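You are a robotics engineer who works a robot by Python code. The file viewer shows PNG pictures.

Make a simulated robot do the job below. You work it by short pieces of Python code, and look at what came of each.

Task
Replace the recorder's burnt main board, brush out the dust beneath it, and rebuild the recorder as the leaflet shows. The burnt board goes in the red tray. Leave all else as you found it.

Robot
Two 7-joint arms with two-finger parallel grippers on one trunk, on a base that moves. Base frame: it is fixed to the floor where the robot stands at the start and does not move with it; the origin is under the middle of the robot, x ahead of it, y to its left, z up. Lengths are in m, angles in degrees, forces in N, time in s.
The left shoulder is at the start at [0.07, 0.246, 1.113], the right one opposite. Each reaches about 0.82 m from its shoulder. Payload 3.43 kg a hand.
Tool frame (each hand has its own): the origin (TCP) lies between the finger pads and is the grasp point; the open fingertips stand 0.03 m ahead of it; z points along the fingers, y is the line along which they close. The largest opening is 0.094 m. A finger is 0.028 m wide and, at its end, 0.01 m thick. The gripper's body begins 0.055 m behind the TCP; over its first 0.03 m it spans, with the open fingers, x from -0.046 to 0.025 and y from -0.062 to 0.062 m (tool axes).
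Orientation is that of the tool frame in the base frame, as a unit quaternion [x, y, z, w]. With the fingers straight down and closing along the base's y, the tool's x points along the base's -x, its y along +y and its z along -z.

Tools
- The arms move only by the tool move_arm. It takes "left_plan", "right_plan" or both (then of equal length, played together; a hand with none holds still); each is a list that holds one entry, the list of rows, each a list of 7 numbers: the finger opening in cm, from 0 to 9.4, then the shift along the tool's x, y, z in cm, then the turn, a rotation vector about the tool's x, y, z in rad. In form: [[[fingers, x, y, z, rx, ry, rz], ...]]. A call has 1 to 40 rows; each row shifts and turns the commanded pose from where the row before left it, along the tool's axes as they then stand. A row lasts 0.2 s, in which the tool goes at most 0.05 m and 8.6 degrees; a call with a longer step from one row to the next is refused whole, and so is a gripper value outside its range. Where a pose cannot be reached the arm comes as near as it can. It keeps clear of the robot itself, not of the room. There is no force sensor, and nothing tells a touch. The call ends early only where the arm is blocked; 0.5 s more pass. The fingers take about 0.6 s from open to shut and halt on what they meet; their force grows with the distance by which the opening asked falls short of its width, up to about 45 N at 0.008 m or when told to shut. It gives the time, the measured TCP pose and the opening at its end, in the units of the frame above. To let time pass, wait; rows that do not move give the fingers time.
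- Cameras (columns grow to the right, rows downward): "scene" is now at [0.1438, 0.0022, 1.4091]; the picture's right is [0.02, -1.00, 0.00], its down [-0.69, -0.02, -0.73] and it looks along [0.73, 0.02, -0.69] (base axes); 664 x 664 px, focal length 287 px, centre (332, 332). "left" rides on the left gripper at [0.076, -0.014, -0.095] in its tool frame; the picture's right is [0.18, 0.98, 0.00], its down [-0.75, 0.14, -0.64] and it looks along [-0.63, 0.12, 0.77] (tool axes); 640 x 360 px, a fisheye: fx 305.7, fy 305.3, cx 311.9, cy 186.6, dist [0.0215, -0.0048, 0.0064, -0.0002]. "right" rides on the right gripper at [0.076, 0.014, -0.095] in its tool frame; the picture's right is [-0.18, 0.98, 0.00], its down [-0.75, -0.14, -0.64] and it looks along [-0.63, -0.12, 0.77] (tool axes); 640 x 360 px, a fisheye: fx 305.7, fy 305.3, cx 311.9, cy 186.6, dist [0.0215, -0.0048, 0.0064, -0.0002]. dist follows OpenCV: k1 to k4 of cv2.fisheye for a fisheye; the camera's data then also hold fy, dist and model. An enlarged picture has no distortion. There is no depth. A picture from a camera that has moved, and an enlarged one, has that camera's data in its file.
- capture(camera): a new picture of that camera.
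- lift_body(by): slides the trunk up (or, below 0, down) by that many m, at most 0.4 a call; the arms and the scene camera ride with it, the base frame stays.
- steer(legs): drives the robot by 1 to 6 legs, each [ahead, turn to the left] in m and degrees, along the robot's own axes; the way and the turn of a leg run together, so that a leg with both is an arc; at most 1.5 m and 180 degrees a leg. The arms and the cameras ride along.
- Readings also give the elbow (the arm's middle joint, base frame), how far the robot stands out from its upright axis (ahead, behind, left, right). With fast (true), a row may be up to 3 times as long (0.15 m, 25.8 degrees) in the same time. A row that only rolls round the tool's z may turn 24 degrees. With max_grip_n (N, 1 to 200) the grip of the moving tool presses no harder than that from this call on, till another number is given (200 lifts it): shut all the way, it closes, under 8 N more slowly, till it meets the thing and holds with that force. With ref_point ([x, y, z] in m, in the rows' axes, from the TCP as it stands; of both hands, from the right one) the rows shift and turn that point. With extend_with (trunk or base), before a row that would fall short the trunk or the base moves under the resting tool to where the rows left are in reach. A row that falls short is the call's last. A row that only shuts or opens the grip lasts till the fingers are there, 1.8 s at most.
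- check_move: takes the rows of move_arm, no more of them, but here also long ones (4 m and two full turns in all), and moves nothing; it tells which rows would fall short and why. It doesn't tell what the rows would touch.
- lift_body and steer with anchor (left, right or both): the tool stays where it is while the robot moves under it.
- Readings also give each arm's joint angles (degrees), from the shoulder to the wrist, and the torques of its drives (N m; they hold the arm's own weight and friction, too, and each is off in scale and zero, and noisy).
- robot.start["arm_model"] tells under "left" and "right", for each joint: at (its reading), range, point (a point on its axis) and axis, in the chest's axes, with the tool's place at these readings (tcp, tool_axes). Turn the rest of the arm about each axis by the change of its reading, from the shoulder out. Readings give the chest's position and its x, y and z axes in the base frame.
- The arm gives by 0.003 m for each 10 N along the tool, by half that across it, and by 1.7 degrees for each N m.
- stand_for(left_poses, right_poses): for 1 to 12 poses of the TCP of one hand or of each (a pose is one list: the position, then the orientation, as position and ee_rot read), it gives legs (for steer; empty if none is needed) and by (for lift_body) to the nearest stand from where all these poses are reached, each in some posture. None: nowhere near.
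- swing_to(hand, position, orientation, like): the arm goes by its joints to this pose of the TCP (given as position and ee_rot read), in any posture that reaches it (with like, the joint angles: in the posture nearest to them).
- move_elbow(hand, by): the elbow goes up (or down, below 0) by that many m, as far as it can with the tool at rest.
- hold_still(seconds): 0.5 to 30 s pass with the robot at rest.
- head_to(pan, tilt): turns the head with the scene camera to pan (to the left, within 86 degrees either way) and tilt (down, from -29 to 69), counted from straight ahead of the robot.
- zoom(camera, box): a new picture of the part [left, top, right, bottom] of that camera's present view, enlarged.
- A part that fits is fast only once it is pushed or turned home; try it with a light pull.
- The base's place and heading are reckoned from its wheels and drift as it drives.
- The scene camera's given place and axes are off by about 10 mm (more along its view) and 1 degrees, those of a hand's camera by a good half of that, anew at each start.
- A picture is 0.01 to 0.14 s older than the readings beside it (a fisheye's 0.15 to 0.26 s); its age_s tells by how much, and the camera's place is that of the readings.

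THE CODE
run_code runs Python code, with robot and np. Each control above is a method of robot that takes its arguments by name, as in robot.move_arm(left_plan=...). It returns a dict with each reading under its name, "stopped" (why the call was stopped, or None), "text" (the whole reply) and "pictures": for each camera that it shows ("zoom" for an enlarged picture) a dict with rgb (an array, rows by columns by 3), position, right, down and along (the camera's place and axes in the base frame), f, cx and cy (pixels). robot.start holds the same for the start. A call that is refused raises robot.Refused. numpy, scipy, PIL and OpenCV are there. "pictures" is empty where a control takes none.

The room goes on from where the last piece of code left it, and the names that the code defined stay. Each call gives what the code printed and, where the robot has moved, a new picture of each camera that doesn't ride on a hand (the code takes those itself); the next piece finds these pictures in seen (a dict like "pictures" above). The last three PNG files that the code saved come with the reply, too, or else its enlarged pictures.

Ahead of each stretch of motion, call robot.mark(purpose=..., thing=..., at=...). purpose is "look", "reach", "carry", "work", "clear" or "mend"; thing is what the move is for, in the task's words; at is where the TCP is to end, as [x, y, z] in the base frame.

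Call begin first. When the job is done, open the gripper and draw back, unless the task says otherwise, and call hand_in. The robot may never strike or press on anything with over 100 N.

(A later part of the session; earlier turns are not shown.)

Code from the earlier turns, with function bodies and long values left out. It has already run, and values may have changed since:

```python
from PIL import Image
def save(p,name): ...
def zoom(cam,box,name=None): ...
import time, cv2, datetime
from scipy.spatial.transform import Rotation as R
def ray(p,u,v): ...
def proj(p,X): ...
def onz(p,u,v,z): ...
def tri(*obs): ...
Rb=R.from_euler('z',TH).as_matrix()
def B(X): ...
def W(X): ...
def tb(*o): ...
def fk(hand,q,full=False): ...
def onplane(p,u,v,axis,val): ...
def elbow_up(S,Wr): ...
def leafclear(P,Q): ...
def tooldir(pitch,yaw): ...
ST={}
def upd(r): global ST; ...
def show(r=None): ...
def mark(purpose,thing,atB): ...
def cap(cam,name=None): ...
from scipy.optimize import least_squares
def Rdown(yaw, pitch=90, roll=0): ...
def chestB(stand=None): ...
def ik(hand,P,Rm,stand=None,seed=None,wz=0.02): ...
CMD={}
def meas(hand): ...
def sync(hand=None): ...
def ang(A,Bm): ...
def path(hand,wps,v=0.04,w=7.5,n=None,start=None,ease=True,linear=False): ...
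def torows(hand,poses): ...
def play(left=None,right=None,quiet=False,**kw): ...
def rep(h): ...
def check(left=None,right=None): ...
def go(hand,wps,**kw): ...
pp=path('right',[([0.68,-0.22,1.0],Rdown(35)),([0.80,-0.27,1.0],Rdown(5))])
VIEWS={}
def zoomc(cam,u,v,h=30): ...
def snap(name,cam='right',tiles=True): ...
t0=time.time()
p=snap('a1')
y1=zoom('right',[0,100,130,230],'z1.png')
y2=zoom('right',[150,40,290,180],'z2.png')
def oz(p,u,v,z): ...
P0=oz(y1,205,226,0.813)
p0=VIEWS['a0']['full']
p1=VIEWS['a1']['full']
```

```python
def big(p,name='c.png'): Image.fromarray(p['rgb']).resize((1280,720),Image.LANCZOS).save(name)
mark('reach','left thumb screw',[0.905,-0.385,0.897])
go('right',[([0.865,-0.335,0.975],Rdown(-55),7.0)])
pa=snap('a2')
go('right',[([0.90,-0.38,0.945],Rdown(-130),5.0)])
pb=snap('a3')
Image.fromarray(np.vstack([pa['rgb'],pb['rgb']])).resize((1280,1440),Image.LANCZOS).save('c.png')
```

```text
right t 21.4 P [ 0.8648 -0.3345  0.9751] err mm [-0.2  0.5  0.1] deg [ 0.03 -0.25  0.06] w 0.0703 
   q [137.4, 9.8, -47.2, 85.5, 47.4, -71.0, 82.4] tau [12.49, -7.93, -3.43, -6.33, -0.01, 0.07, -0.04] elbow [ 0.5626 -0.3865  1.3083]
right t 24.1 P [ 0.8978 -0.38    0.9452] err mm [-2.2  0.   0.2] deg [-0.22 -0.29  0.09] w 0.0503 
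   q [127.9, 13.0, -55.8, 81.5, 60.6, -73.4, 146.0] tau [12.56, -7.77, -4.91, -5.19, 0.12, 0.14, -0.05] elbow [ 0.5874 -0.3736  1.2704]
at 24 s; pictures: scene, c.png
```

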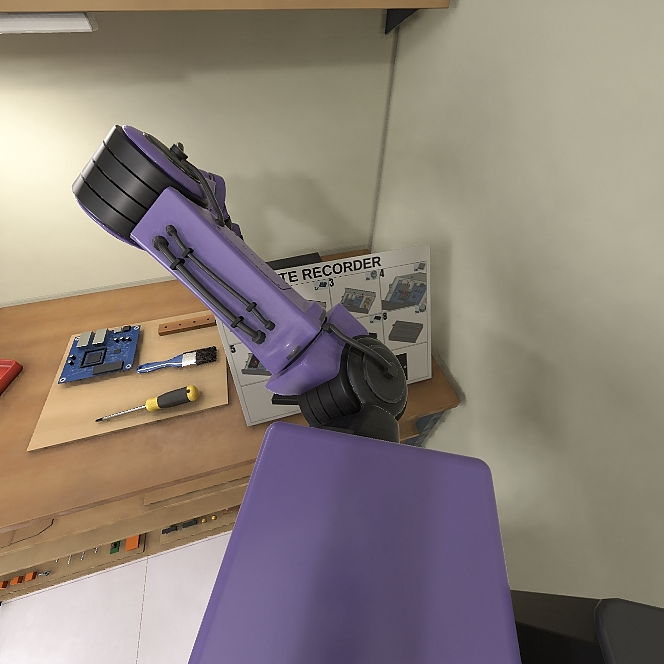

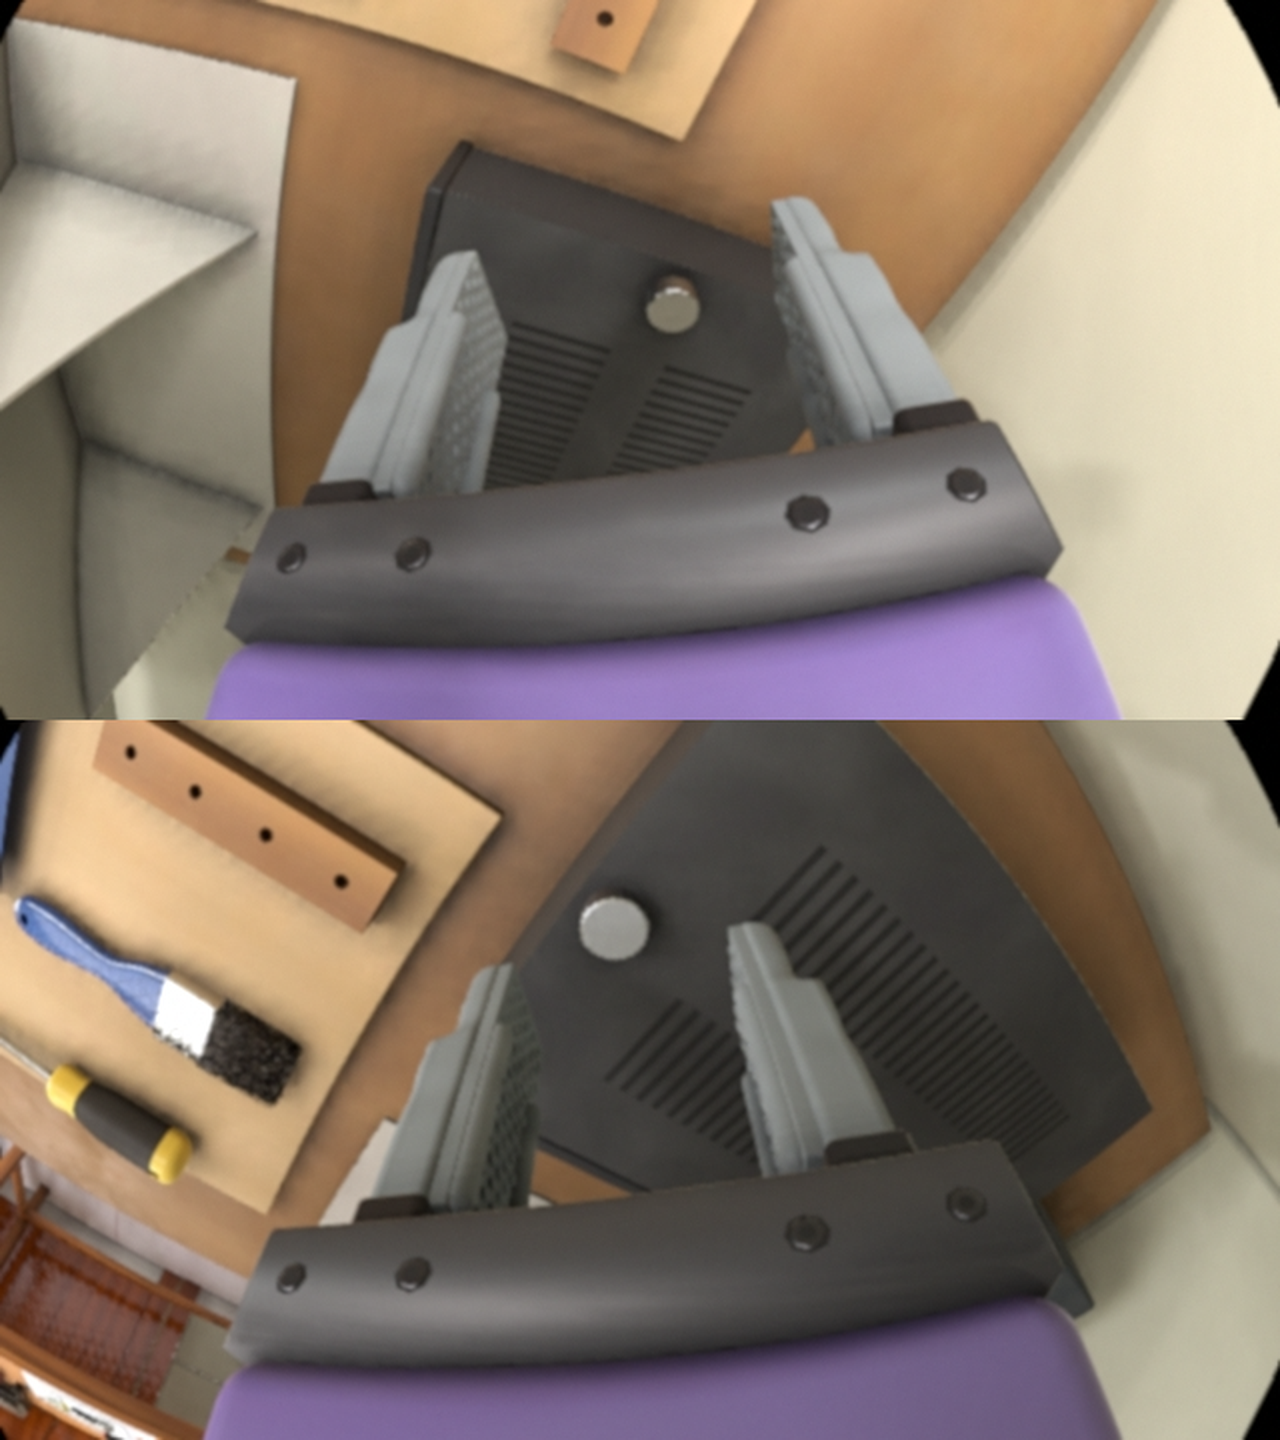

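```python
from PIL import ImageDraw
CAL={'right':np.zeros(6),'left':np.zeros(6),'scene':np.zeros(6)}
def fix(p,cam,cal=None):
    """picture data in the bench frame, with the camera's mounting error taken out"""
    c=CAL[cam] if cal is None else cal
    A=Rb.T@np.array([p['right'],p['down'],p['along']]).T
    U,_,Vt=np.linalg.svd(A);A=U@Vt
    q=dict(p);q['position']=B(p['position'])+A@c[:3];A=A@R.from_rotvec(c[3:]).as_matrix()
    q['right'],q['down'],q['along']=A.T;return q
def best(view,X):
    V=VIEWS[view] if isinstance(view,str) else view;bs=None
    for t in V['tiles']:
        q=fix(t,V['cam'])
        if (np.asarray(X)-q['position'])@q['along']<=0: continue
        uv=proj(q,X);n=t['rgb'].shape[0];m=min(uv[0],uv[1],n-uv[0],n-uv[1])
        if m>8:
            sc=min(m,120)*q['f']
            if bs is None or sc>bs[0]: bs=(sc,t)
    return bs[1] if bs else V['full']
def ortho(q,X,half=0.012,n=240,ax=None):
    # top-down patch about X: picture up = +u, picture left = +v
    g=(np.arange(n)-(n-1)/2)*(2*half/n);a1,a2=ax if ax is not None else (np.array([0,-1.,0]),np.array([-1.,0,0]))
    G=np.asarray(X)+g[None,:,None]*a1+g[:,None,None]*a2
    uv=proj(q,G.reshape(-1,3)).reshape(n,n,2).astype(np.float32)-PXO
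    return cv2.remap(np.ascontiguousarray(q['rgb']),uv[...,0],uv[...,1],cv2.INTER_LINEAR),G
PXO=0.5
def patch(view,X,half=0.012,n=240):
    V=VIEWS[view] if isinstance(view,str) else view;t=best(V,X);im,G=ortho(fix(t,V['cam']),X,half,n);return im,G,t
def montage(ims,cols,name='m.png',labels=None,cross=True):
    h,w=ims[0].shape[:2];rows=-(-len(ims)//cols);M=Image.new('RGB',(cols*w,rows*h));d=ImageDraw.Draw(M)
    for i,im in enumerate(ims):
        x,y=(i%cols)*w,(i//cols)*h;M.paste(Image.fromarray(im),(x,y))
        if cross:
            cx,cy=x+(w-1)/2,y+(h-1)/2
            for s_ in(-1,1): d.line([cx+s_*4,cy,cx+s_*14,cy],fill=(0,255,0));d.line([cx,cy+s_*4,cx,cy+s_*14],fill=(0,255,0))
        d.rectangle([x,y,x+w-1,y+h-1],outline=(255,255,255))
        if labels: d.text((x+4,y+4),labels[i],fill=(255,255,0))
    M.save(name)
F={k:VIEWS[k]['full'] for k in VIEWS}
PT={}
def t2(*o): return tb(*[(F[k],u,v) for k,u,v in o])[0]
PT['h1']=t2(('a0',121,184),('a1',290.5,104.5),('a2',302.5,9.5),('a3',170.5,80.5))
PT['h2']=t2(('a1',328.5,100.5),('a3',133,57));PT['h3']=t2(('a1',366.5,97.5),('a3',97.5,36));PT['h4']=t2(('a1',403.5,95),('a3',65,16))
PT['mc']=t2(('a0',90,178),('a1',264,145.5),('a2',341.5,70),('a3',250,49))
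PT['kL']=t2(('a0',35,192),('a2',336,154),('a3',307,105))
PT['cbr']=t2(('a1',89,253),('a3',575.5,194))
PT['bh']=t2(('a0',272,214),('a3',11,97))
PT['mfr']=t2(('a0',258,0),('a3',134,246))
PT['v1']=t2(('a2',375,196),('a3',411,64));PT['v2']=t2(('a2',257,162),('a3',304,179))
print(PT)
names=['h1','h2','h3','h4','mc','kL','cbr','bh','mfr','v1','v2'];vs=['a0','a1','a2','a3']
ims=[];lb=[]
for n_ in names[:6]:
    for v_ in vs: ims.append(patch(v_,PT[n_])[0]);lb.append(n_+' '+v_)
montage(ims,4,'m.png',lb)
ims=[];lb=[]
for n_ in names[6:]:
    for v_ in vs: ims.append(patch(v_,PT[n_])[0]);lb.append(n_+' '+v_)
montage(ims,4,'m2.png',lb)
```

```text
{'h1': array([ 0.8371, -0.2937,  0.8331]), 'h2': array([ 0.8367, -0.2582,  0.8325]), 'h3': array([ 0.8361, -0.2226,  0.8327]), 'h4': array([ 0.8357, -0.1866,  0.8321]), 'mc': array([ 0.8876, -0.3295,  0.8192]), 'kL': array([ 0.9001, -0.3734,  0.8805]), 'cbr': array([ 1.0053, -0.6295,  0.8708]), 'bh': array([ 0.7246, -0.1442,  0.8284]), 'mfr': array([ 0.5873, -0.3328,  0.8187]), 'v1': array([ 0.9564, -0.4051,  0.8697]), 'v2': array([ 0.8492, -0.4123,  0.8689])}
at 24 s; pictures: m.png, m2.png
```

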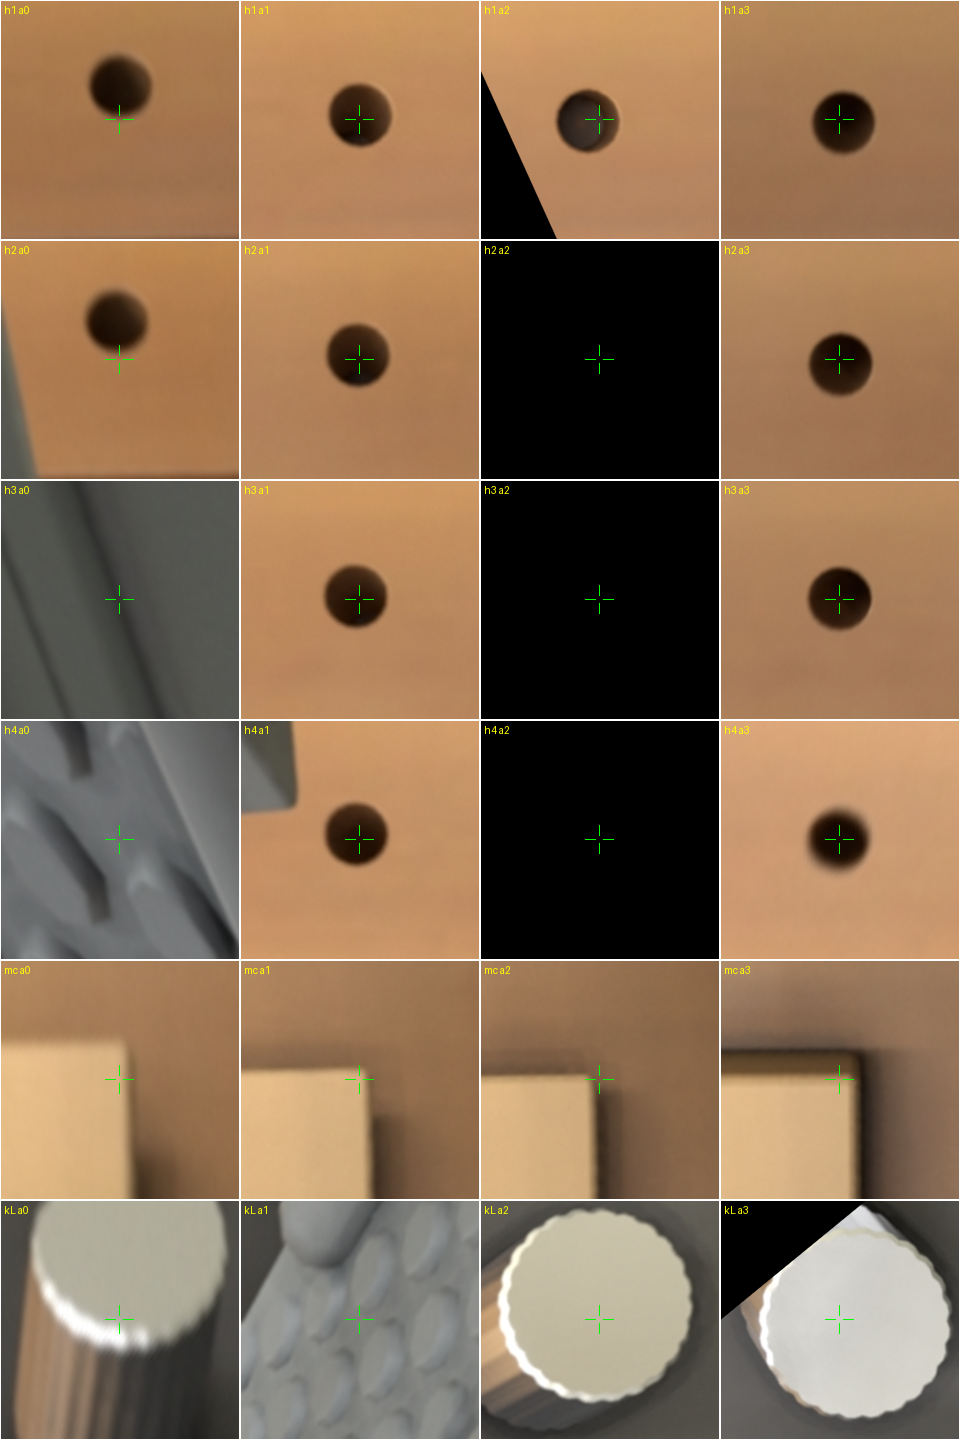

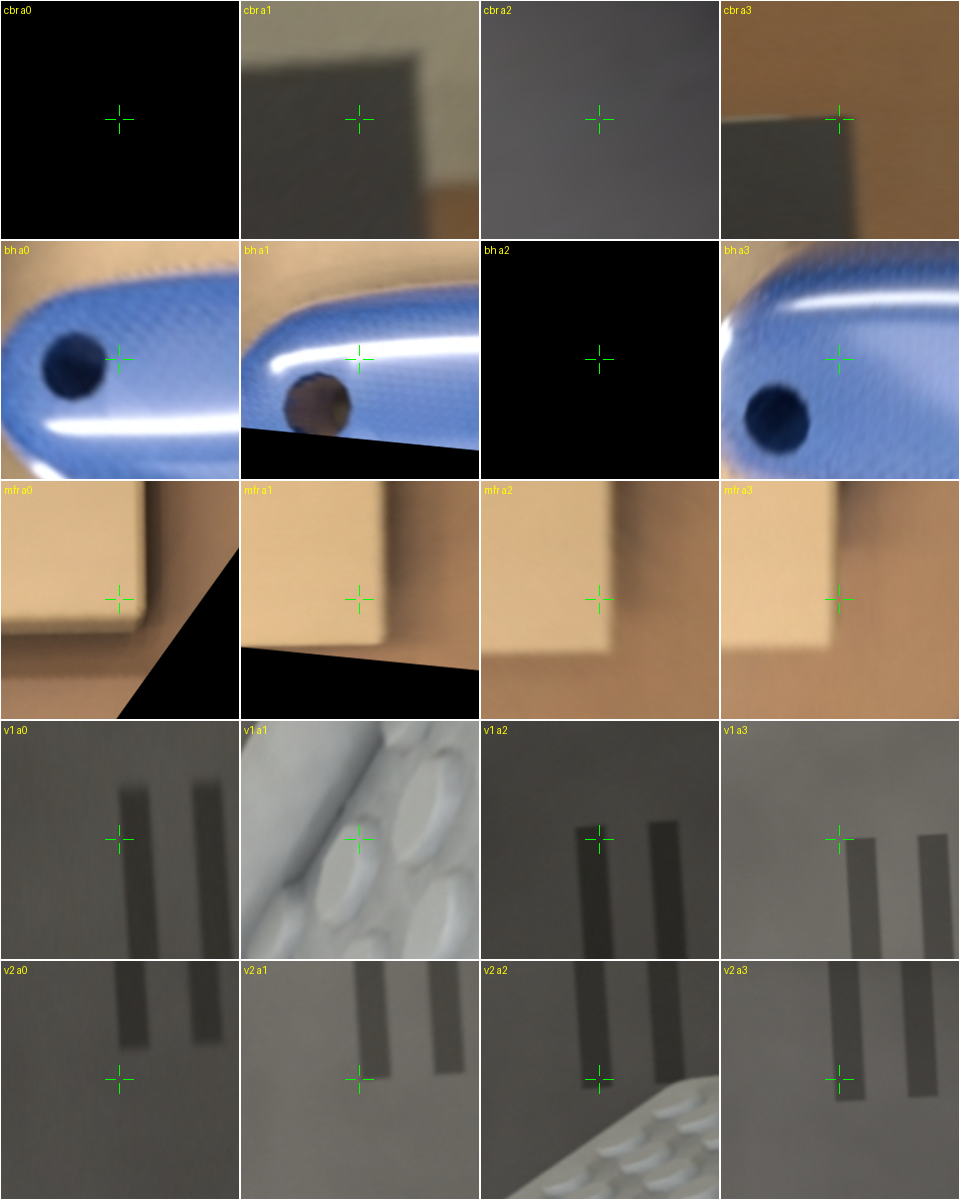

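```python
OBS=[]
def addobs(name,view,X,px,py,half=0.012,n=240):
    """a pick (px,py) in the top-down patch about X, stored as a direction in the camera's own axes"""
    V=VIEWS[view];q=fix(V['full'],V['cam']);s_=2*half/n
    Y=np.asarray(X)+np.array([-(py%n-(n-1)/2)*s_,-(px%n-(n-1)/2)*s_,0])
    d=Y-q['position'];d=np.array([d@q['right'],d@q['down'],d@q['along']]);OBS.append((name,view,d/np.linalg.norm(d)))
picks={'h1':{'a0':(121,85),'a1':(360,115),'a2':(588,121),'a3':(843,123)},'h2':{'a0':(117,321),'a1':(358,355),'a3':(840,364)},'h3':{'a1':(356,596),'a3':(840,599)},'h4':{'a1':(356,834),'a3':(838,840)},
'mc':{'a0':(127,1042),'a1':(366,1069),'a2':(590,1076),'a3':(852,1076)},'kL':{'a0':(128,1251),'a2':(595,1305),'a3':(855,1323)},
'cbr':{'a1':(417,53),'a3':(851,117)},'bh':{'a0':(74,366),'a1':(318,406),'a3':(777,419)},'mfr':{'a0':(145,618),'a1':(386,644),'a2':(611,653),'a3':(831,647)},
'v1':{'a0':(134,787),'a2':(591,826),'a3':(861,838)},'v2':{'a0':(135,1049),'a1':(376,1078),'a2':(597,1088),'a3':(850,1101)}}
for n_,d in picks.items():
    for v_,(x,y) in d.items(): addobs(n_,v_,PT[n_],x,y)
DV={}
def bundle(obs=None,cam='right',sp=0.0005,sr=0.15,so=0.0006,apply=True,verbose=True,fixcal=False):
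    obs=obs or OBS;ns=sorted({o[0] for o in obs});vs=sorted({o[1] for o in obs})
    raw={v:fix(VIEWS[v]['full'],cam,np.zeros(6)) for v in vs};Araw={v:np.array([raw[v]['right'],raw[v]['down'],raw[v]['along']]).T for v in vs}
    c0=CAL[cam].copy()
    def unpack(x): return x[:6],x[6:6+6*len(vs)].reshape(-1,6),x[6+6*len(vs):].reshape(-1,3)
    def f(x):
        c,dv,X=unpack(x);res=[];cams={}
        for i,v in enumerate(vs):
            A=Araw[v];p=raw[v]['position']+A@c[:3];A=A@R.from_rotvec(c[3:]).as_matrix();T=VIEWS[v]['pose'][0];Rv=R.from_rotvec(dv[i,3:]).as_matrix()
            cams[v]=(T+Rv@(p-T)+dv[i,:3],Rv@A)
        for n_,v,d in obs:
            p,A=cams[v];e=A.T@(X[ns.index(n_)]-p);res.append((e/np.linalg.norm(e)-d)/so)
        pri=np.r_[(c[:3]-c0[:3])/1e-6,(c[3:]-c0[3:])/1e-6] if fixcal else np.r_[c[:3]/0.005,c[3:]/np.radians(0.6)]
        return np.r_[np.concatenate(res),pri,(dv[:,:3]/sp).ravel(),(dv[:,3:]/np.radians(sr)).ravel()]
    x0=np.r_[CAL[cam],np.zeros(6*len(vs)),np.concatenate([PT[n_] for n_ in ns])]
    s=least_squares(f,x0,x_scale=0.001,loss='soft_l1',f_scale=2);c,dv,X=unpack(s.x)
    C=np.sqrt(np.diag(np.linalg.pinv(s.jac.T@s.jac)));cs,dvs,Xs=unpack(C)
    if verbose:
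        rr=s.fun[:3*len(obs)].reshape(-1,3);print('rms',np.sqrt((rr**2).sum(1).mean()/2),'worst',[(obs[i][0],obs[i][1],round(float(np.linalg.norm(rr[i])),1)) for i in np.argsort(-np.linalg.norm(rr,axis=1))[:4]])
        print('cal mm',np.round(c[:3]*1000,2),'+-',np.round(cs[:3]*1000,2),'deg',np.round(np.degrees(c[3:]),3),'+-',np.round(np.degrees(cs[3:]),3))
        for i,v in enumerate(vs): print(' view',v,np.round(dv[i,:3]*1000,2),np.round(np.degrees(dv[i,3:]),2))
        for i,n_ in enumerate(ns): print(' ',n_,X[i],np.round(Xs[i]*1000,2))
    if apply:
        CAL[cam]=c
        for i,n_ in enumerate(ns): PT[n_]=X[i]
        for i,v in enumerate(vs): DV[v]=dv[i]
bundle()
```

```text
rms 0.2650253522806422 worst [('mfr', 'a3', 1.0), ('mc', 'a1', 0.6), ('mfr', 'a1', 0.6), ('mc', 'a3', 0.6)]
cal mm [-2.66  0.78  0.98] +- [0.75 3.28 3.89] deg [-0.006  0.214  0.066] +- [0.102 0.184 0.198]
 view a0 [-0.09  0.11 -0.01] [ 0.02  0.01 -0.1 ]
 view a1 [-0.11  0.1  -1.12] [ 0.1   0.07 -0.11]
 view a2 [-0.01 -0.51 -0.02] [-0.05 -0.01 -0.07]
 view a3 [0.22 0.26 1.21] [0.06 0.07 0.59]
  bh [ 0.7209 -0.1446  0.8349] [0.99 0.97 5.15]
  cbr [ 1.0066 -0.629   0.872 ] [1.75 1.92 5.17]
  h1 [ 0.8358 -0.2945  0.8374] [0.52 0.52 5.15]
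  h2 [ 0.8353 -0.2595  0.8373] [0.6  0.61 5.15]
  h3 [ 0.8347 -0.2245  0.8374] [0.71 0.74 5.15]
  h4 [ 0.8342 -0.1895  0.8375] [0.82 0.87 5.15]
  kL [ 0.8988 -0.373   0.8846] [0.67 0.64 5.11]
  mc [ 0.8861 -0.33    0.8228] [0.64 0.63 5.16]
  mfr [ 0.5866 -0.3349  0.8232] [0.85 0.84 5.17]
  v1 [ 0.9549 -0.4048  0.8724] [0.95 0.9  5.13]
  v2 [ 0.847  -0.4117  0.8724] [0.55 0.55 5.12]
at 24 s; pictures: none, as the robot has not moved
```

```python
def toolcam(p,cam,pose,cal=None):
    q=fix(p,cam,cal);P,Rm=pose;q=dict(q);q['position']=Rm.T@(q['position']-P)
    for k in('right','down','along'): q[k]=Rm.T@q[k]
    return q
for v in ['a0','a1','a2','a3']:
    q=toolcam(VIEWS[v]['full'],'right',VIEWS[v]['pose'],np.zeros(6));print(q['position'],q['along'],q['right'])
WID={'a0':0.0936,'a1':0.0936,'a2':0.0703,'a3':0.0503}
ims=[];lb=[]
for v in ['a0','a1','a2','a3']:
  for sg in(-1,1):
    Xt=np.array([0,sg*WID[v]/2,0.015]);P,Rm=VIEWS[v]['pose'];t=best(v,P+Rm@(Xt+[0,0,0.008]))
    im,G=ortho(toolcam(t,'right',VIEWS[v]['pose']),Xt,0.025,330,(np.array([1.,0,0]),np.array([0,0,-1.])));ims.append(im);lb.append(v+str(sg))
montage(ims,4,'m.png',lb)
f1=zoomc('right',250,150,55);f2=zoomc('right',385,135,55)
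Image.fromarray(np.hstack([f1['rgb'],f2['rgb']])).save('c.png')
```

```text
[ 0.0769  0.0162 -0.0956] [-0.6291 -0.1193  0.7681] [-0.1857  0.9826  0.0005]
[ 0.0773  0.0146 -0.0968] [-0.6303 -0.119   0.7672] [-0.1866  0.9824 -0.0009]
[ 0.0782  0.0138 -0.0952] [-0.6316 -0.1198  0.766 ] [-0.184   0.9829  0.002 ]
[ 0.0766  0.014  -0.0947] [-0.6303 -0.1179  0.7673] [-0.1822  0.9833  0.0014]
at 24 s; pictures: m.png, c.png
```

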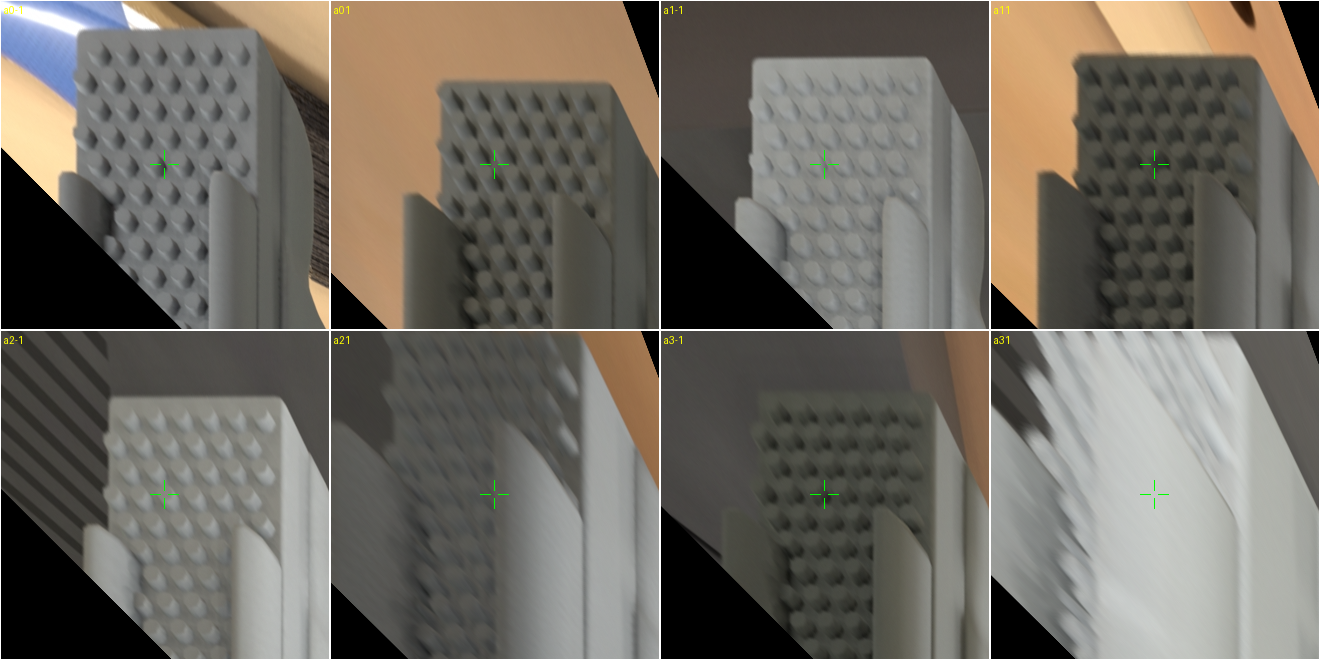

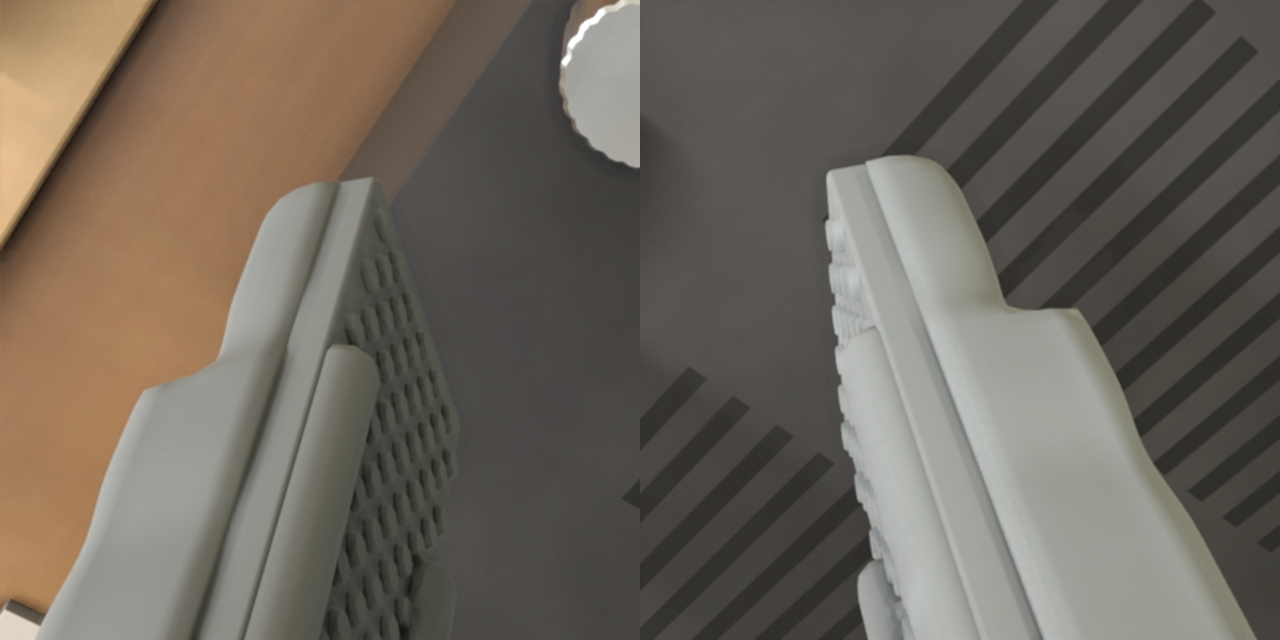

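```python
print(meas('right')[0])
for i in range(2):
    r=robot.capture(camera='right');print(r['text'] if i==0 else '');p=r['pictures']['right']
    if 'right_position' in r:
        P=B(r['right_position']);Rm=Rb.T@R.from_quat(r['right_ee_rot']).as_matrix();q=toolcam(p,'right',(P,Rm),np.zeros(6));print(r['t'],P,q['position'],q['along'],q['right'])
    print(p['position'],VIEWS['a3']['full']['position'],VIEWS['a3']['tiles'][5]['position'])
```

```text
[ 0.8978 -0.38    0.9452]
taken
[ 1.0127 -0.0265  1.0396] [ 1.0127 -0.0265  1.0396] [ 1.0127 -0.0265  1.0396]

[ 1.0127 -0.0265  1.0396] [ 1.0127 -0.0265  1.0396] [ 1.0127 -0.0265  1.0396]
at 24 s; pictures: none, as the robot has not moved
```

```python
FOBS=[]
def camdir(q,Y):
    d=np.asarray(Y)-q['position'];d=np.array([d@q['right'],d@q['down'],d@q['along']]);return d/np.linalg.norm(d)
for v,sg,cs in [('a0',-1,[(77,29),(257,29)]),('a0',1,[(112,81),(281,82)]),('a1',-1,[(93,58),(270,58)]),('a1',1,[(88,54),(267,57)]),('a2',-1,[(110,67),(283,67)]),('a3',-1,[(97,62),(275,63)])]:
    q=toolcam(VIEWS[v]['full'],'right',VIEWS[v]['pose'])
    for sx,(x,y) in zip((-1,1),cs):
        s_=0.05/330;FOBS.append((sx,sg,WID[v],camdir(q,[(x-164.5)*s_,sg*WID[v]/2,0.015-(y-164.5)*s_])))
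def pixdir(p,u,v):
    q=dict(p);q.update(position=np.zeros(3),right=np.array([1.,0,0]),down=np.array([0,1.,0]),along=np.array([0,0,1.]));return ray(q,u,v)[1]
FOBS.append((1,1,0.0503,pixdir(f2,188,169)));FOBS.append((1,-1,0.0503,pixdir(f1,375,177)))
def orthon(A): U,_,Vt=np.linalg.svd(A);return U@Vt
qs=[toolcam(VIEWS[v]['full'],'right',VIEWS[v]['pose'],np.zeros(6)) for v in ['a0','a1','a2','a3']]
NOM={'right':(np.array([0.076,0.014,-0.095]),orthon(np.mean([np.array([q['right'],q['down'],q['along']]).T for q in qs],0)))}
M_=np.diag([1,-1,1.]);NOM['left']=(M_@NOM['right'][0],M_@NOM['right'][1]@np.diag([-1,1,1.]))
CAL['right']=np.zeros(6)
def camT(cam,c=None):
    c=CAL[cam] if c is None else c;return NOM[cam][0]+c[:3],NOM[cam][1]@R.from_rotvec(c[3:]).as_matrix()
CMDS={'a0':VIEWS['a0']['pose'],'a1':(np.array([0.80,-0.27,1.0]),Rdown(5)),'a2':(np.array([0.865,-0.335,0.975]),Rdown(-55)),'a3':(np.array([0.90,-0.38,0.945]),Rdown(-130))}
for v in CMDS: VIEWS[v]['cmd']=CMDS[v]
def posesrc(v,src):
    V=VIEWS[v]
    if src=='pose': return V['pose']
    if src=='cmd': return V['cmd'][:2]
    p=V['full'];A=orthon(Rb.T@np.array([p['right'],p['down'],p['along']]).T);Rm=A@NOM[V['cam']][1].T;P=B(p['position'])-Rm@NOM[V['cam']][0]
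    if src=='cam': return P,Rm
    return (P+V['pose'][0])/2,orthon(Rm+V['pose'][1])
def bundle(obs=None,cam='right',src='pose',sp=0.0006,sr=0.15,so=0.0004,apply=True,verbose=2,fobs=None,fixcal=False):
    obs=obs or OBS;fobs=FOBS if fobs is None else fobs;ns=sorted({o[0] for o in obs});vs=sorted({o[1] for o in obs})
    PS=[posesrc(v,src) for v in vs];c0=CAL[cam].copy()
    iv=np.array([vs.index(o[1]) for o in obs]);ip=np.array([ns.index(o[0]) for o in obs]);D=np.array([o[2] for o in obs])
    def unpack(x): return x[:6],x[6:9],x[9:9+6*len(vs)].reshape(-1,6),x[9+6*len(vs):].reshape(-1,3)
    P0=np.array([p[0] for p in PS]);R0=np.array([p[1] for p in PS])
    def f(x):
        c,fg,dv,X=unpack(x);t,A=camT(cam,c)
        Rv=R.from_rotvec(dv[:,3:]).as_matrix()@R0;pc=P0+dv[:,:3]+Rv@t;Ac=Rv@A
        e=np.einsum('nji,nj->ni',Ac[iv],X[ip]-pc[iv]);res=(e/np.linalg.norm(e,axis=1)[:,None]-D)/so
        fr=[]
        for sx,sg,w,d in fobs:
            e=A.T@(np.array([sx*fg[0],sg*(w/2+fg[1]),0.03+fg[2]])-t);fr.append((e/np.linalg.norm(e)-d)/0.0015)
        pri=(c-c0)/1e-6 if fixcal else np.r_[c[:3]/0.005,c[3:]/np.radians(0.6)]
        return np.r_[res.ravel(),np.ravel(fr),pri,(fg-[0.0135,0.001,0])/[0.001,0.002,0.0003],(dv[:,:3]/sp).ravel(),(dv[:,3:]/np.radians(sr)).ravel()]
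    x0=np.r_[CAL[cam],0.0135,0.001,0,np.zeros(6*len(vs)),np.concatenate([PT[n_] for n_ in ns])]
    s=least_squares(f,x0,x_scale=0.001,loss='soft_l1',f_scale=2);c,fg,dv,X=unpack(s.x)
    cs,fgs,dvs,Xs=unpack(np.sqrt(np.diag(np.linalg.pinv(s.jac.T@s.jac))))
    if verbose:
        rr=s.fun[:3*len(obs)].reshape(-1,3);print(src,'cost',round(s.cost,1),'rms',round(np.sqrt((rr**2).sum(1).mean()/2),2),'worst',[(obs[i][0],obs[i][1],round(float(np.linalg.norm(rr[i])),1)) for i in np.argsort(-np.linalg.norm(rr,axis=1))[:4]])
        print('cal mm',np.round(c[:3]*1000,2),'+-',np.round(cs[:3]*1000,2),'deg',np.round(np.degrees(c[3:]),3),'+-',np.round(np.degrees(cs[3:]),3),'finger',np.round(fg*1000,2))
        for i,v in enumerate(vs): print(' view',v,np.round(dv[i,:3]*1000,2),np.round(np.degrees(dv[i,3:]),2))
    if verbose>1:
        for i,n_ in enumerate(ns): print(' ',n_,X[i],np.round(Xs[i]*1000,2))
    if apply:
        CAL[cam]=c
        for i,n_ in enumerate(ns): PT[n_]=X[i]
        for i,v in enumerate(vs): DV[v]=dv[i];VIEWS[v]['fit']=(P0[i]+dv[i,:3],R.from_rotvec(dv[i,3:]).as_matrix()@R0[i])
for src in ['cam','cmd','avg']: bundle(src=src,apply=False,verbose=1)
bundle(src='pose')
```

```text
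cam cost 19.4 rms 0.34 worst [('mc', 'a1', 1.0), ('mfr', 'a3', 1.0), ('mc', 'a3', 0.9), ('mc', 'a0', 0.8)]
cal mm [-0.65 -1.94 -4.63] +- [0.43 0.29 0.71] deg [-0.006  0.224  0.06 ] +- [0.092 0.106 0.075] finger [13.61  0.63  0.02]
 view a0 [-0.12  0.06 -0.01] [ 0.    0.01 -0.13]
 view a1 [-0.06 -0.2  -1.09] [ 0.06  0.06 -0.14]
 view a2 [-0.29 -0.73 -0.03] [-0.02 -0.01 -0.09]
 view a3 [0.5  0.99 1.19] [0.04 0.05 0.59]
cmd cost 17.9 rms 0.34 worst [('mc', 'a1', 1.0), ('kL', 'a0', 1.0), ('mfr', 'a3', 0.9), ('mc', 'a0', 0.8)]
cal mm [-0.3  -2.17 -5.06] +- [0.43 0.29 0.71] deg [-0.024  0.319  0.109] +- [0.097 0.107 0.075] finger [13.66  0.77  0.02]
 view a0 [ 0.14 -0.19 -0.13] [ 0.02 -0.04 -0.24]
 view a1 [-0.47 -0.11 -0.11] [ 0.04  0.24 -0.07]
 view a2 [ 0.08 -0.17 -0.2 ] [-0.05 -0.11 -0.14]
 view a3 [0.22 0.51 0.46] [0.   0.03 0.6 ]
avg cost 19.5 rms 0.34 worst [('mc', 'a1', 1.0), ('mfr', 'a3', 0.9), ('mc', 'a3', 0.9), ('kL', 'a0', 0.8)]
cal mm [-0.53 -1.93 -4.88] +- [0.43 0.29 0.71] deg [0.001 0.226 0.065] +- [0.092 0.106 0.075] finger [13.64  0.71  0.02]
 view a0 [-0.07 -0.01 -0.1 ] [-0.03  0.02 -0.15]
 view a1 [ 0.07 -0.23 -0.57] [ 0.08  0.04 -0.19]
 view a2 [-0.61 -0.55 -0.11] [-0.04 -0.01 -0.06]
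 view a3 [0.6  0.93 0.9 ] [0.05 0.05 0.67]
pose cost 21.1 rms 0.34 worst [('mc', 'a1', 1.0), ('mfr', 'a3', 0.9), ('kL', 'a0', 0.9), ('mc', 'a0', 0.8)]
cal mm [-0.41 -1.93 -5.11] +- [0.44 0.29 0.72] deg [0.009 0.229 0.07 ] +- [0.092 0.107 0.075] finger [13.66  0.78  0.02]
 view a0 [-0.02 -0.08 -0.21] [-0.07  0.03 -0.17]
 view a1 [ 0.19 -0.27 -0.09] [ 0.1   0.02 -0.24]
 view a2 [-0.96 -0.38 -0.23] [-0.06 -0.01 -0.03]
 view a3 [0.67 0.88 0.6 ] [0.05 0.05 0.75]
  bh [ 0.7221 -0.1451  0.8399] [0.58 0.57 0.92]
  cbr [ 1.0076 -0.629   0.8773] [0.99 1.31 1.03]
  h1 [ 0.8369 -0.2947  0.8425] [0.46 0.42 0.87]
  h2 [ 0.8363 -0.2597  0.8424] [0.49 0.43 0.87]
  h3 [ 0.8357 -0.2248  0.8425] [0.52 0.46 0.89]
  h4 [ 0.8353 -0.1898  0.8425] [0.57 0.51 0.91]
  kL [ 0.8997 -0.3731  0.8897] [0.52 0.52 0.83]
  mc [ 0.8872 -0.3302  0.828 ] [0.53 0.5  0.9 ]
  mfr [ 0.588  -0.3351  0.8281] [0.58 0.54 0.94]
  v1 [ 0.9558 -0.4049  0.8774] [0.64 0.65 0.88]
  v2 [ 0.848  -0.4118  0.8775] [0.48 0.52 0.83]
at 24 s; pictures: none, as the robot has not moved
```

```python
def fix(p,cam,cal=None,pose=None):
    """picture data in the bench frame, with the camera placed by the hand's pose and the calibration"""
    q=dict(p)
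    if cam=='scene':
        q['position']=B(p['position'])
        for k in('right','down','along'): q[k]=B(p[k])
        return q
    P,Rm=pose if pose is not None else p['_pose'];t,A=camT(cam,cal);q['position']=P+Rm@t;q['right'],q['down'],q['along']=(Rm@A).T;return q
def setpose(v,pose):
    V=VIEWS[v];V['full']['_pose']=pose
    for t in V['tiles']: t['_pose']=pose
for v in VIEWS: setpose(v,VIEWS[v]['fit'])
r=upd(robot.hold_still(seconds=0.5));rep('right')
f3=zoomc('right',250,150,55);f4=zoomc('right',385,135,55)
g=lambda p:cv2.cvtColor(p['rgb'],cv2.COLOR_RGB2GRAY).astype(np.float32)
print(cv2.phaseCorrelate(g(f2)[0:200,300:640],g(f4)[0:200,300:640]),cv2.phaseCorrelate(g(f1)[0:170,470:640],g(f3)[0:170,470:640]),f2['f'])
Image.fromarray(np.hstack([(f1['rgb']//2+f3['rgb']//2),(f2['rgb']//2+f4['rgb']//2)])).save('c.png')
```

```text
right t 24.6 P [ 0.898  -0.3799  0.945 ] err mm [-2.   0.1  0. ] deg [-0.22 -0.29  0.09] w 0.0503 
   q [127.9, 13.1, -55.8, 81.4, 60.6, -73.4, 146.1] tau [12.55, -7.2, -4.64, -5.42, 0.03, 0.09, -0.05] elbow [ 0.5874 -0.3736  1.2704]
((-0.02825512858834145, -0.1758887284582471), 0.5596004536946615) ((-0.3215472942037678, -2.733880186477151), 0.05088846088927469) 1586.4
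at 25 s; pictures: scene, c.png
```

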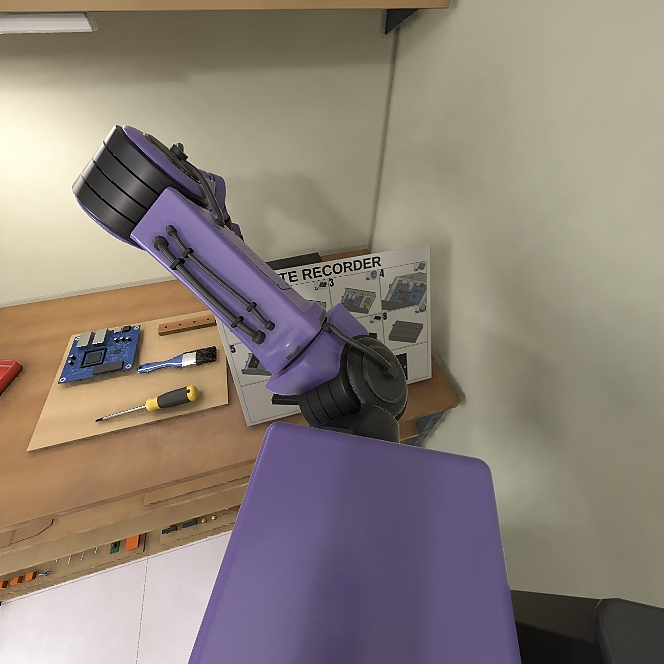

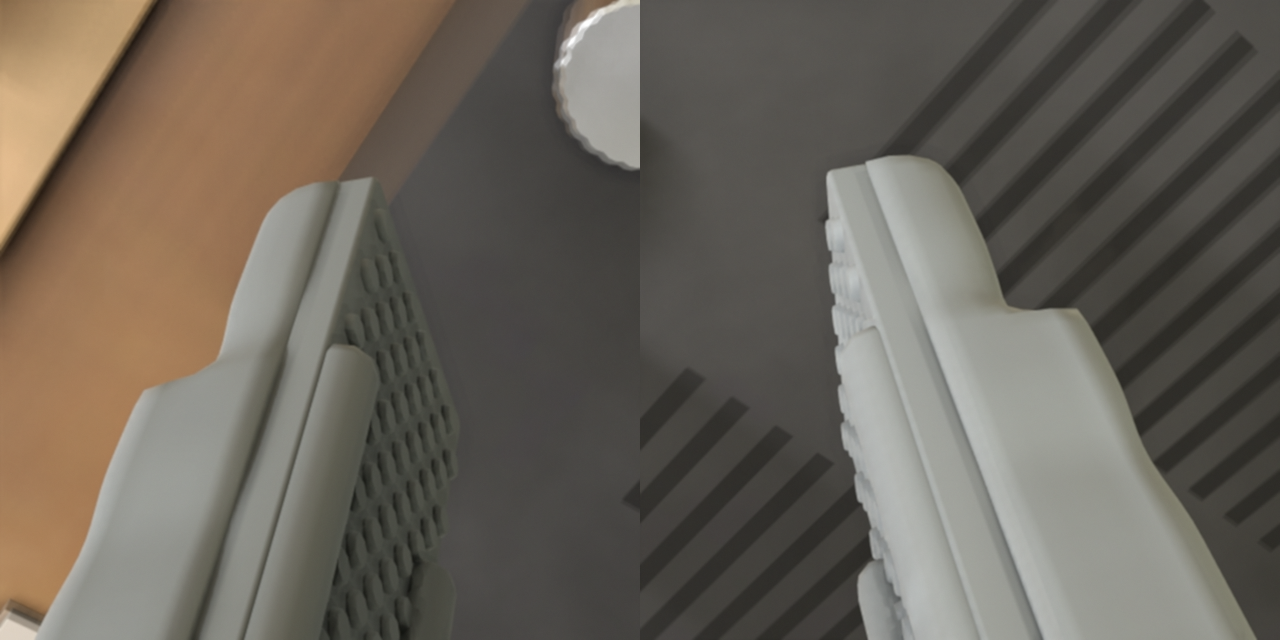

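```python
def snap(name,cam='right',tiles=True,at=None,h=40):
    """full picture plus enlarged tiles (a grid, or only about the points in at), kept with the hand's pose"""
    p=cap(cam);ts=[];pose=meas(cam) if cam!='scene' else None;p['_pose']=pose
    if at is not None:
        q=fix(p,cam)
        for X in at:
            u,v=proj(q,X);Hh=664 if cam=='scene' else 360
            if -20<u<684 and -30<v<Hh: ts.append(zoomc(cam,u,v,h))
    elif tiles:
        for v in (45,130,215):
            for u in range(60,640,87): ts.append(zoomc(cam,u,v,58))
    for t in ts: t['_pose']=pose
    VIEWS[name]=dict(full=p,tiles=ts,cam=cam,pose=pose,base=list(ST['robot x, y, heading']),cmd=tuple(CMD[cam][:2]) if cam!='scene' else None,w=ST.get(cam+'_width'))
    return p
def edges(im):
    g_=cv2.GaussianBlur(cv2.cvtColor(im,cv2.COLOR_RGB2GRAY).astype(np.float32),(0,0),1.5);return np.hypot(cv2.Sobel(g_,cv2.CV_32F,1,0),cv2.Sobel(g_,cv2.CV_32F,0,1))
def match(im,tm,m=45):
    r_=cv2.matchTemplate(edges(im),edges(tm)[m:-m,m:-m],cv2.TM_CCOEFF_NORMED);_,s_,_,(x,y)=cv2.minMaxLoc(r_);return x-m,y-m,s_
ns=['h1','h2','h3','h4','mc','kL','cbr','bh','mfr','v1','v2']
snap('a3b',at=[PT[n_] for n_ in ns],h=30)
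ims=[];lb=[]
for n_ in ns:
    tm=patch('a3',PT[n_])[0];im=patch('a3b',PT[n_])[0];dx,dy,s_=match(im,tm,30);print(n_,dx,dy,round(s_,2));ims.append(im);lb.append(n_)
montage(ims,4,'m.png',lb)
```

```text
h1 2 5 0.96
h2 3 4 0.97
h3 3 3 0.99
h4 3 1 0.85
mc 3 6 0.96
kL 2 6 0.73
cbr 2 16 0.91
bh -2 2 0.96
mfr -6 13 0.8
v1 3 9 0.98
v2 1 8 0.99
at 25 s; pictures: m.png
```

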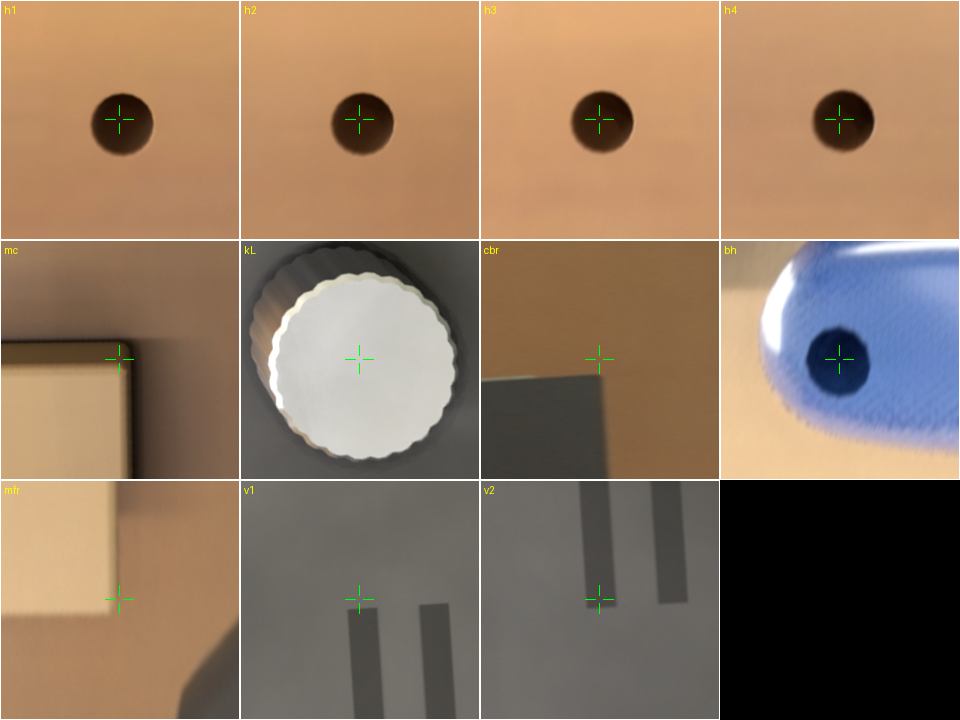

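```python
for n_ in ns:
    tm=patch('a3',PT[n_])[0];im=patch('a3b',PT[n_])[0];dx,dy,s_=match(im,tm,30)
    if n_=='mfr': dx,dy=-5,14
    addobs(n_,'a3b',PT[n_],119.5+dx,119.5+dy)
OBS=[o for o in OBS if o[1]!='a3']
bundle(src='cmd',apply=False,verbose=1)
bundle(src='avg')
for v in ['a0','a1','a2','a3b']: setpose(v,VIEWS[v]['fit'])
for v in ['a1','a2','a3b']: print(v,'true-cmd',np.round((VIEWS[v]['fit'][0]-VIEWS[v]['cmd'][0])*1000,1),'true-read',np.round((VIEWS[v]['fit'][0]-VIEWS[v]['pose'][0])*1000,1))
```

```text
cmd cost 10.7 rms 0.29 worst [('mc', 'a1', 0.9), ('kL', 'a0', 0.9), ('kL', 'a2', 0.7), ('mc', 'a0', 0.7)]
cal mm [-0.34 -2.27 -5.21] +- [0.43 0.29 0.71] deg [0.024 0.349 0.115] +- [0.097 0.106 0.075] finger [13.67  0.8   0.02]
 view a0 [ 0.27 -0.3   0.12] [ 0.05 -0.06 -0.16]
 view a1 [-0.52  0.03  0.02] [0.01 0.21 0.01]
 view a2 [ 0.05 -0.01 -0.16] [-0.07 -0.07 -0.07]
 view a3b [0.17 0.28 0.02] [-0.01 -0.07  0.08]
avg cost 10.6 rms 0.28 worst [('mc', 'a1', 0.9), ('mc', 'a0', 0.8), ('kL', 'a0', 0.7), ('mc', 'a2', 0.7)]
cal mm [-0.61 -2.03 -4.97] +- [0.42 0.29 0.7 ] deg [0.051 0.255 0.07 ] +- [0.091 0.105 0.075] finger [13.63  0.71  0.02]
 view a0 [ 0.   -0.09  0.12] [-0.    0.01 -0.09]
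 view a1 [ 0.04 -0.09 -0.5 ] [ 0.06  0.02 -0.13]
 view a2 [-0.58 -0.38 -0.15] [-0.07  0.03 -0.  ]
 view a3b [0.52 0.61 0.54] [ 0.03 -0.04  0.14]
  bh [ 0.7212 -0.1443  0.8396] [0.55 0.55 0.89]
  cbr [ 1.0079 -0.629   0.8768] [0.92 1.25 1.01]
  h1 [ 0.8365 -0.2942  0.8421] [0.43 0.41 0.84]
  h2 [ 0.8358 -0.2591  0.842 ] [0.45 0.42 0.85]
  h3 [ 0.8352 -0.2242  0.8421] [0.49 0.45 0.86]
  h4 [ 0.8348 -0.189   0.8421] [0.52 0.49 0.88]
  kL [ 0.8996 -0.3727  0.8893] [0.48 0.49 0.8 ]
  mc [ 0.8869 -0.3297  0.8274] [0.49 0.47 0.87]
  mfr [ 0.587  -0.335   0.8278] [0.58 0.52 0.92]
  v1 [ 0.9558 -0.4045  0.877 ] [0.59 0.61 0.85]
  v2 [ 0.8478 -0.4115  0.8771] [0.44 0.49 0.8 ]
a1 true-cmd [-2.   0.6  0.2] true-read [-0.6  0.2  0.4]
a2 true-cmd [-1.5  0.8  0.1] true-read [-1.3  0.4 -0. ]
a3b true-cmd [-1.2  0.9  0.4] true-read [0.8 0.8 0.4]
at 25 s; pictures: none, as the robot has not moved
```

```python
def blend(hand,k=0.3,P=None,Rm=None):
    if P is None: P,Rm=meas(hand)
    CMD[hand][0]=CMD[hand][0]+k*(P-CMD[hand][0]);CMD[hand][1]=R.from_rotvec(k*R.from_matrix(Rm@CMD[hand][1].T).as_rotvec()).as_matrix()@CMD[hand][1]
ew=np.mean([R.from_matrix(VIEWS[v]['fit'][1]@VIEWS[v]['cmd'][1].T).as_rotvec() for v in ['a1','a2','a3b']],0);print(np.degrees(ew))
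CMD['right'][0]=CMD['right'][0]+[-0.0014,0.0008,0.0003];CMD['right'][1]=R.from_rotvec(ew).as_matrix()@CMD['right'][1]
def hold(hand,n=1,g=None):
    return [(CMD[hand][0],CMD[hand][1],CMD[hand][2] if g is None else g)]*n
def still(poses,n=1): return list(poses)+[poses[-1]]*n
kL=PT['kL'].copy();ZC=0.877
gL=np.array([kL[0],kL[1],ZC+0.032])
pp=path('right',[([gL[0],gL[1],0.928],Rdown(-143),3.6),(gL,Rdown(-150),3.0)],v=0.015)
play(right=still(pp))
snap('k0',at=[kL],h=35)
im=patch('k0',kL,0.02,400)[0];montage([im],1,'m.png');big(VIEWS['k0']['full'])
```

```text
[-0.2524  0.0609  0.0393]
right t 26.4 P [ 0.8995 -0.3725  0.9071] err mm [-0.1  0.2 -1.9] deg [0.06 0.15 0.11] w 0.03 
   q [121.8, 13.4, -55.1, 80.3, 65.8, -71.3, 163.6] tau [13.47, -6.53, -5.02, -4.86, 0.07, 0.14, -0.06] elbow [ 0.5994 -0.3628  1.2441]
at 26 s; pictures: scene, m.png, c.png
```

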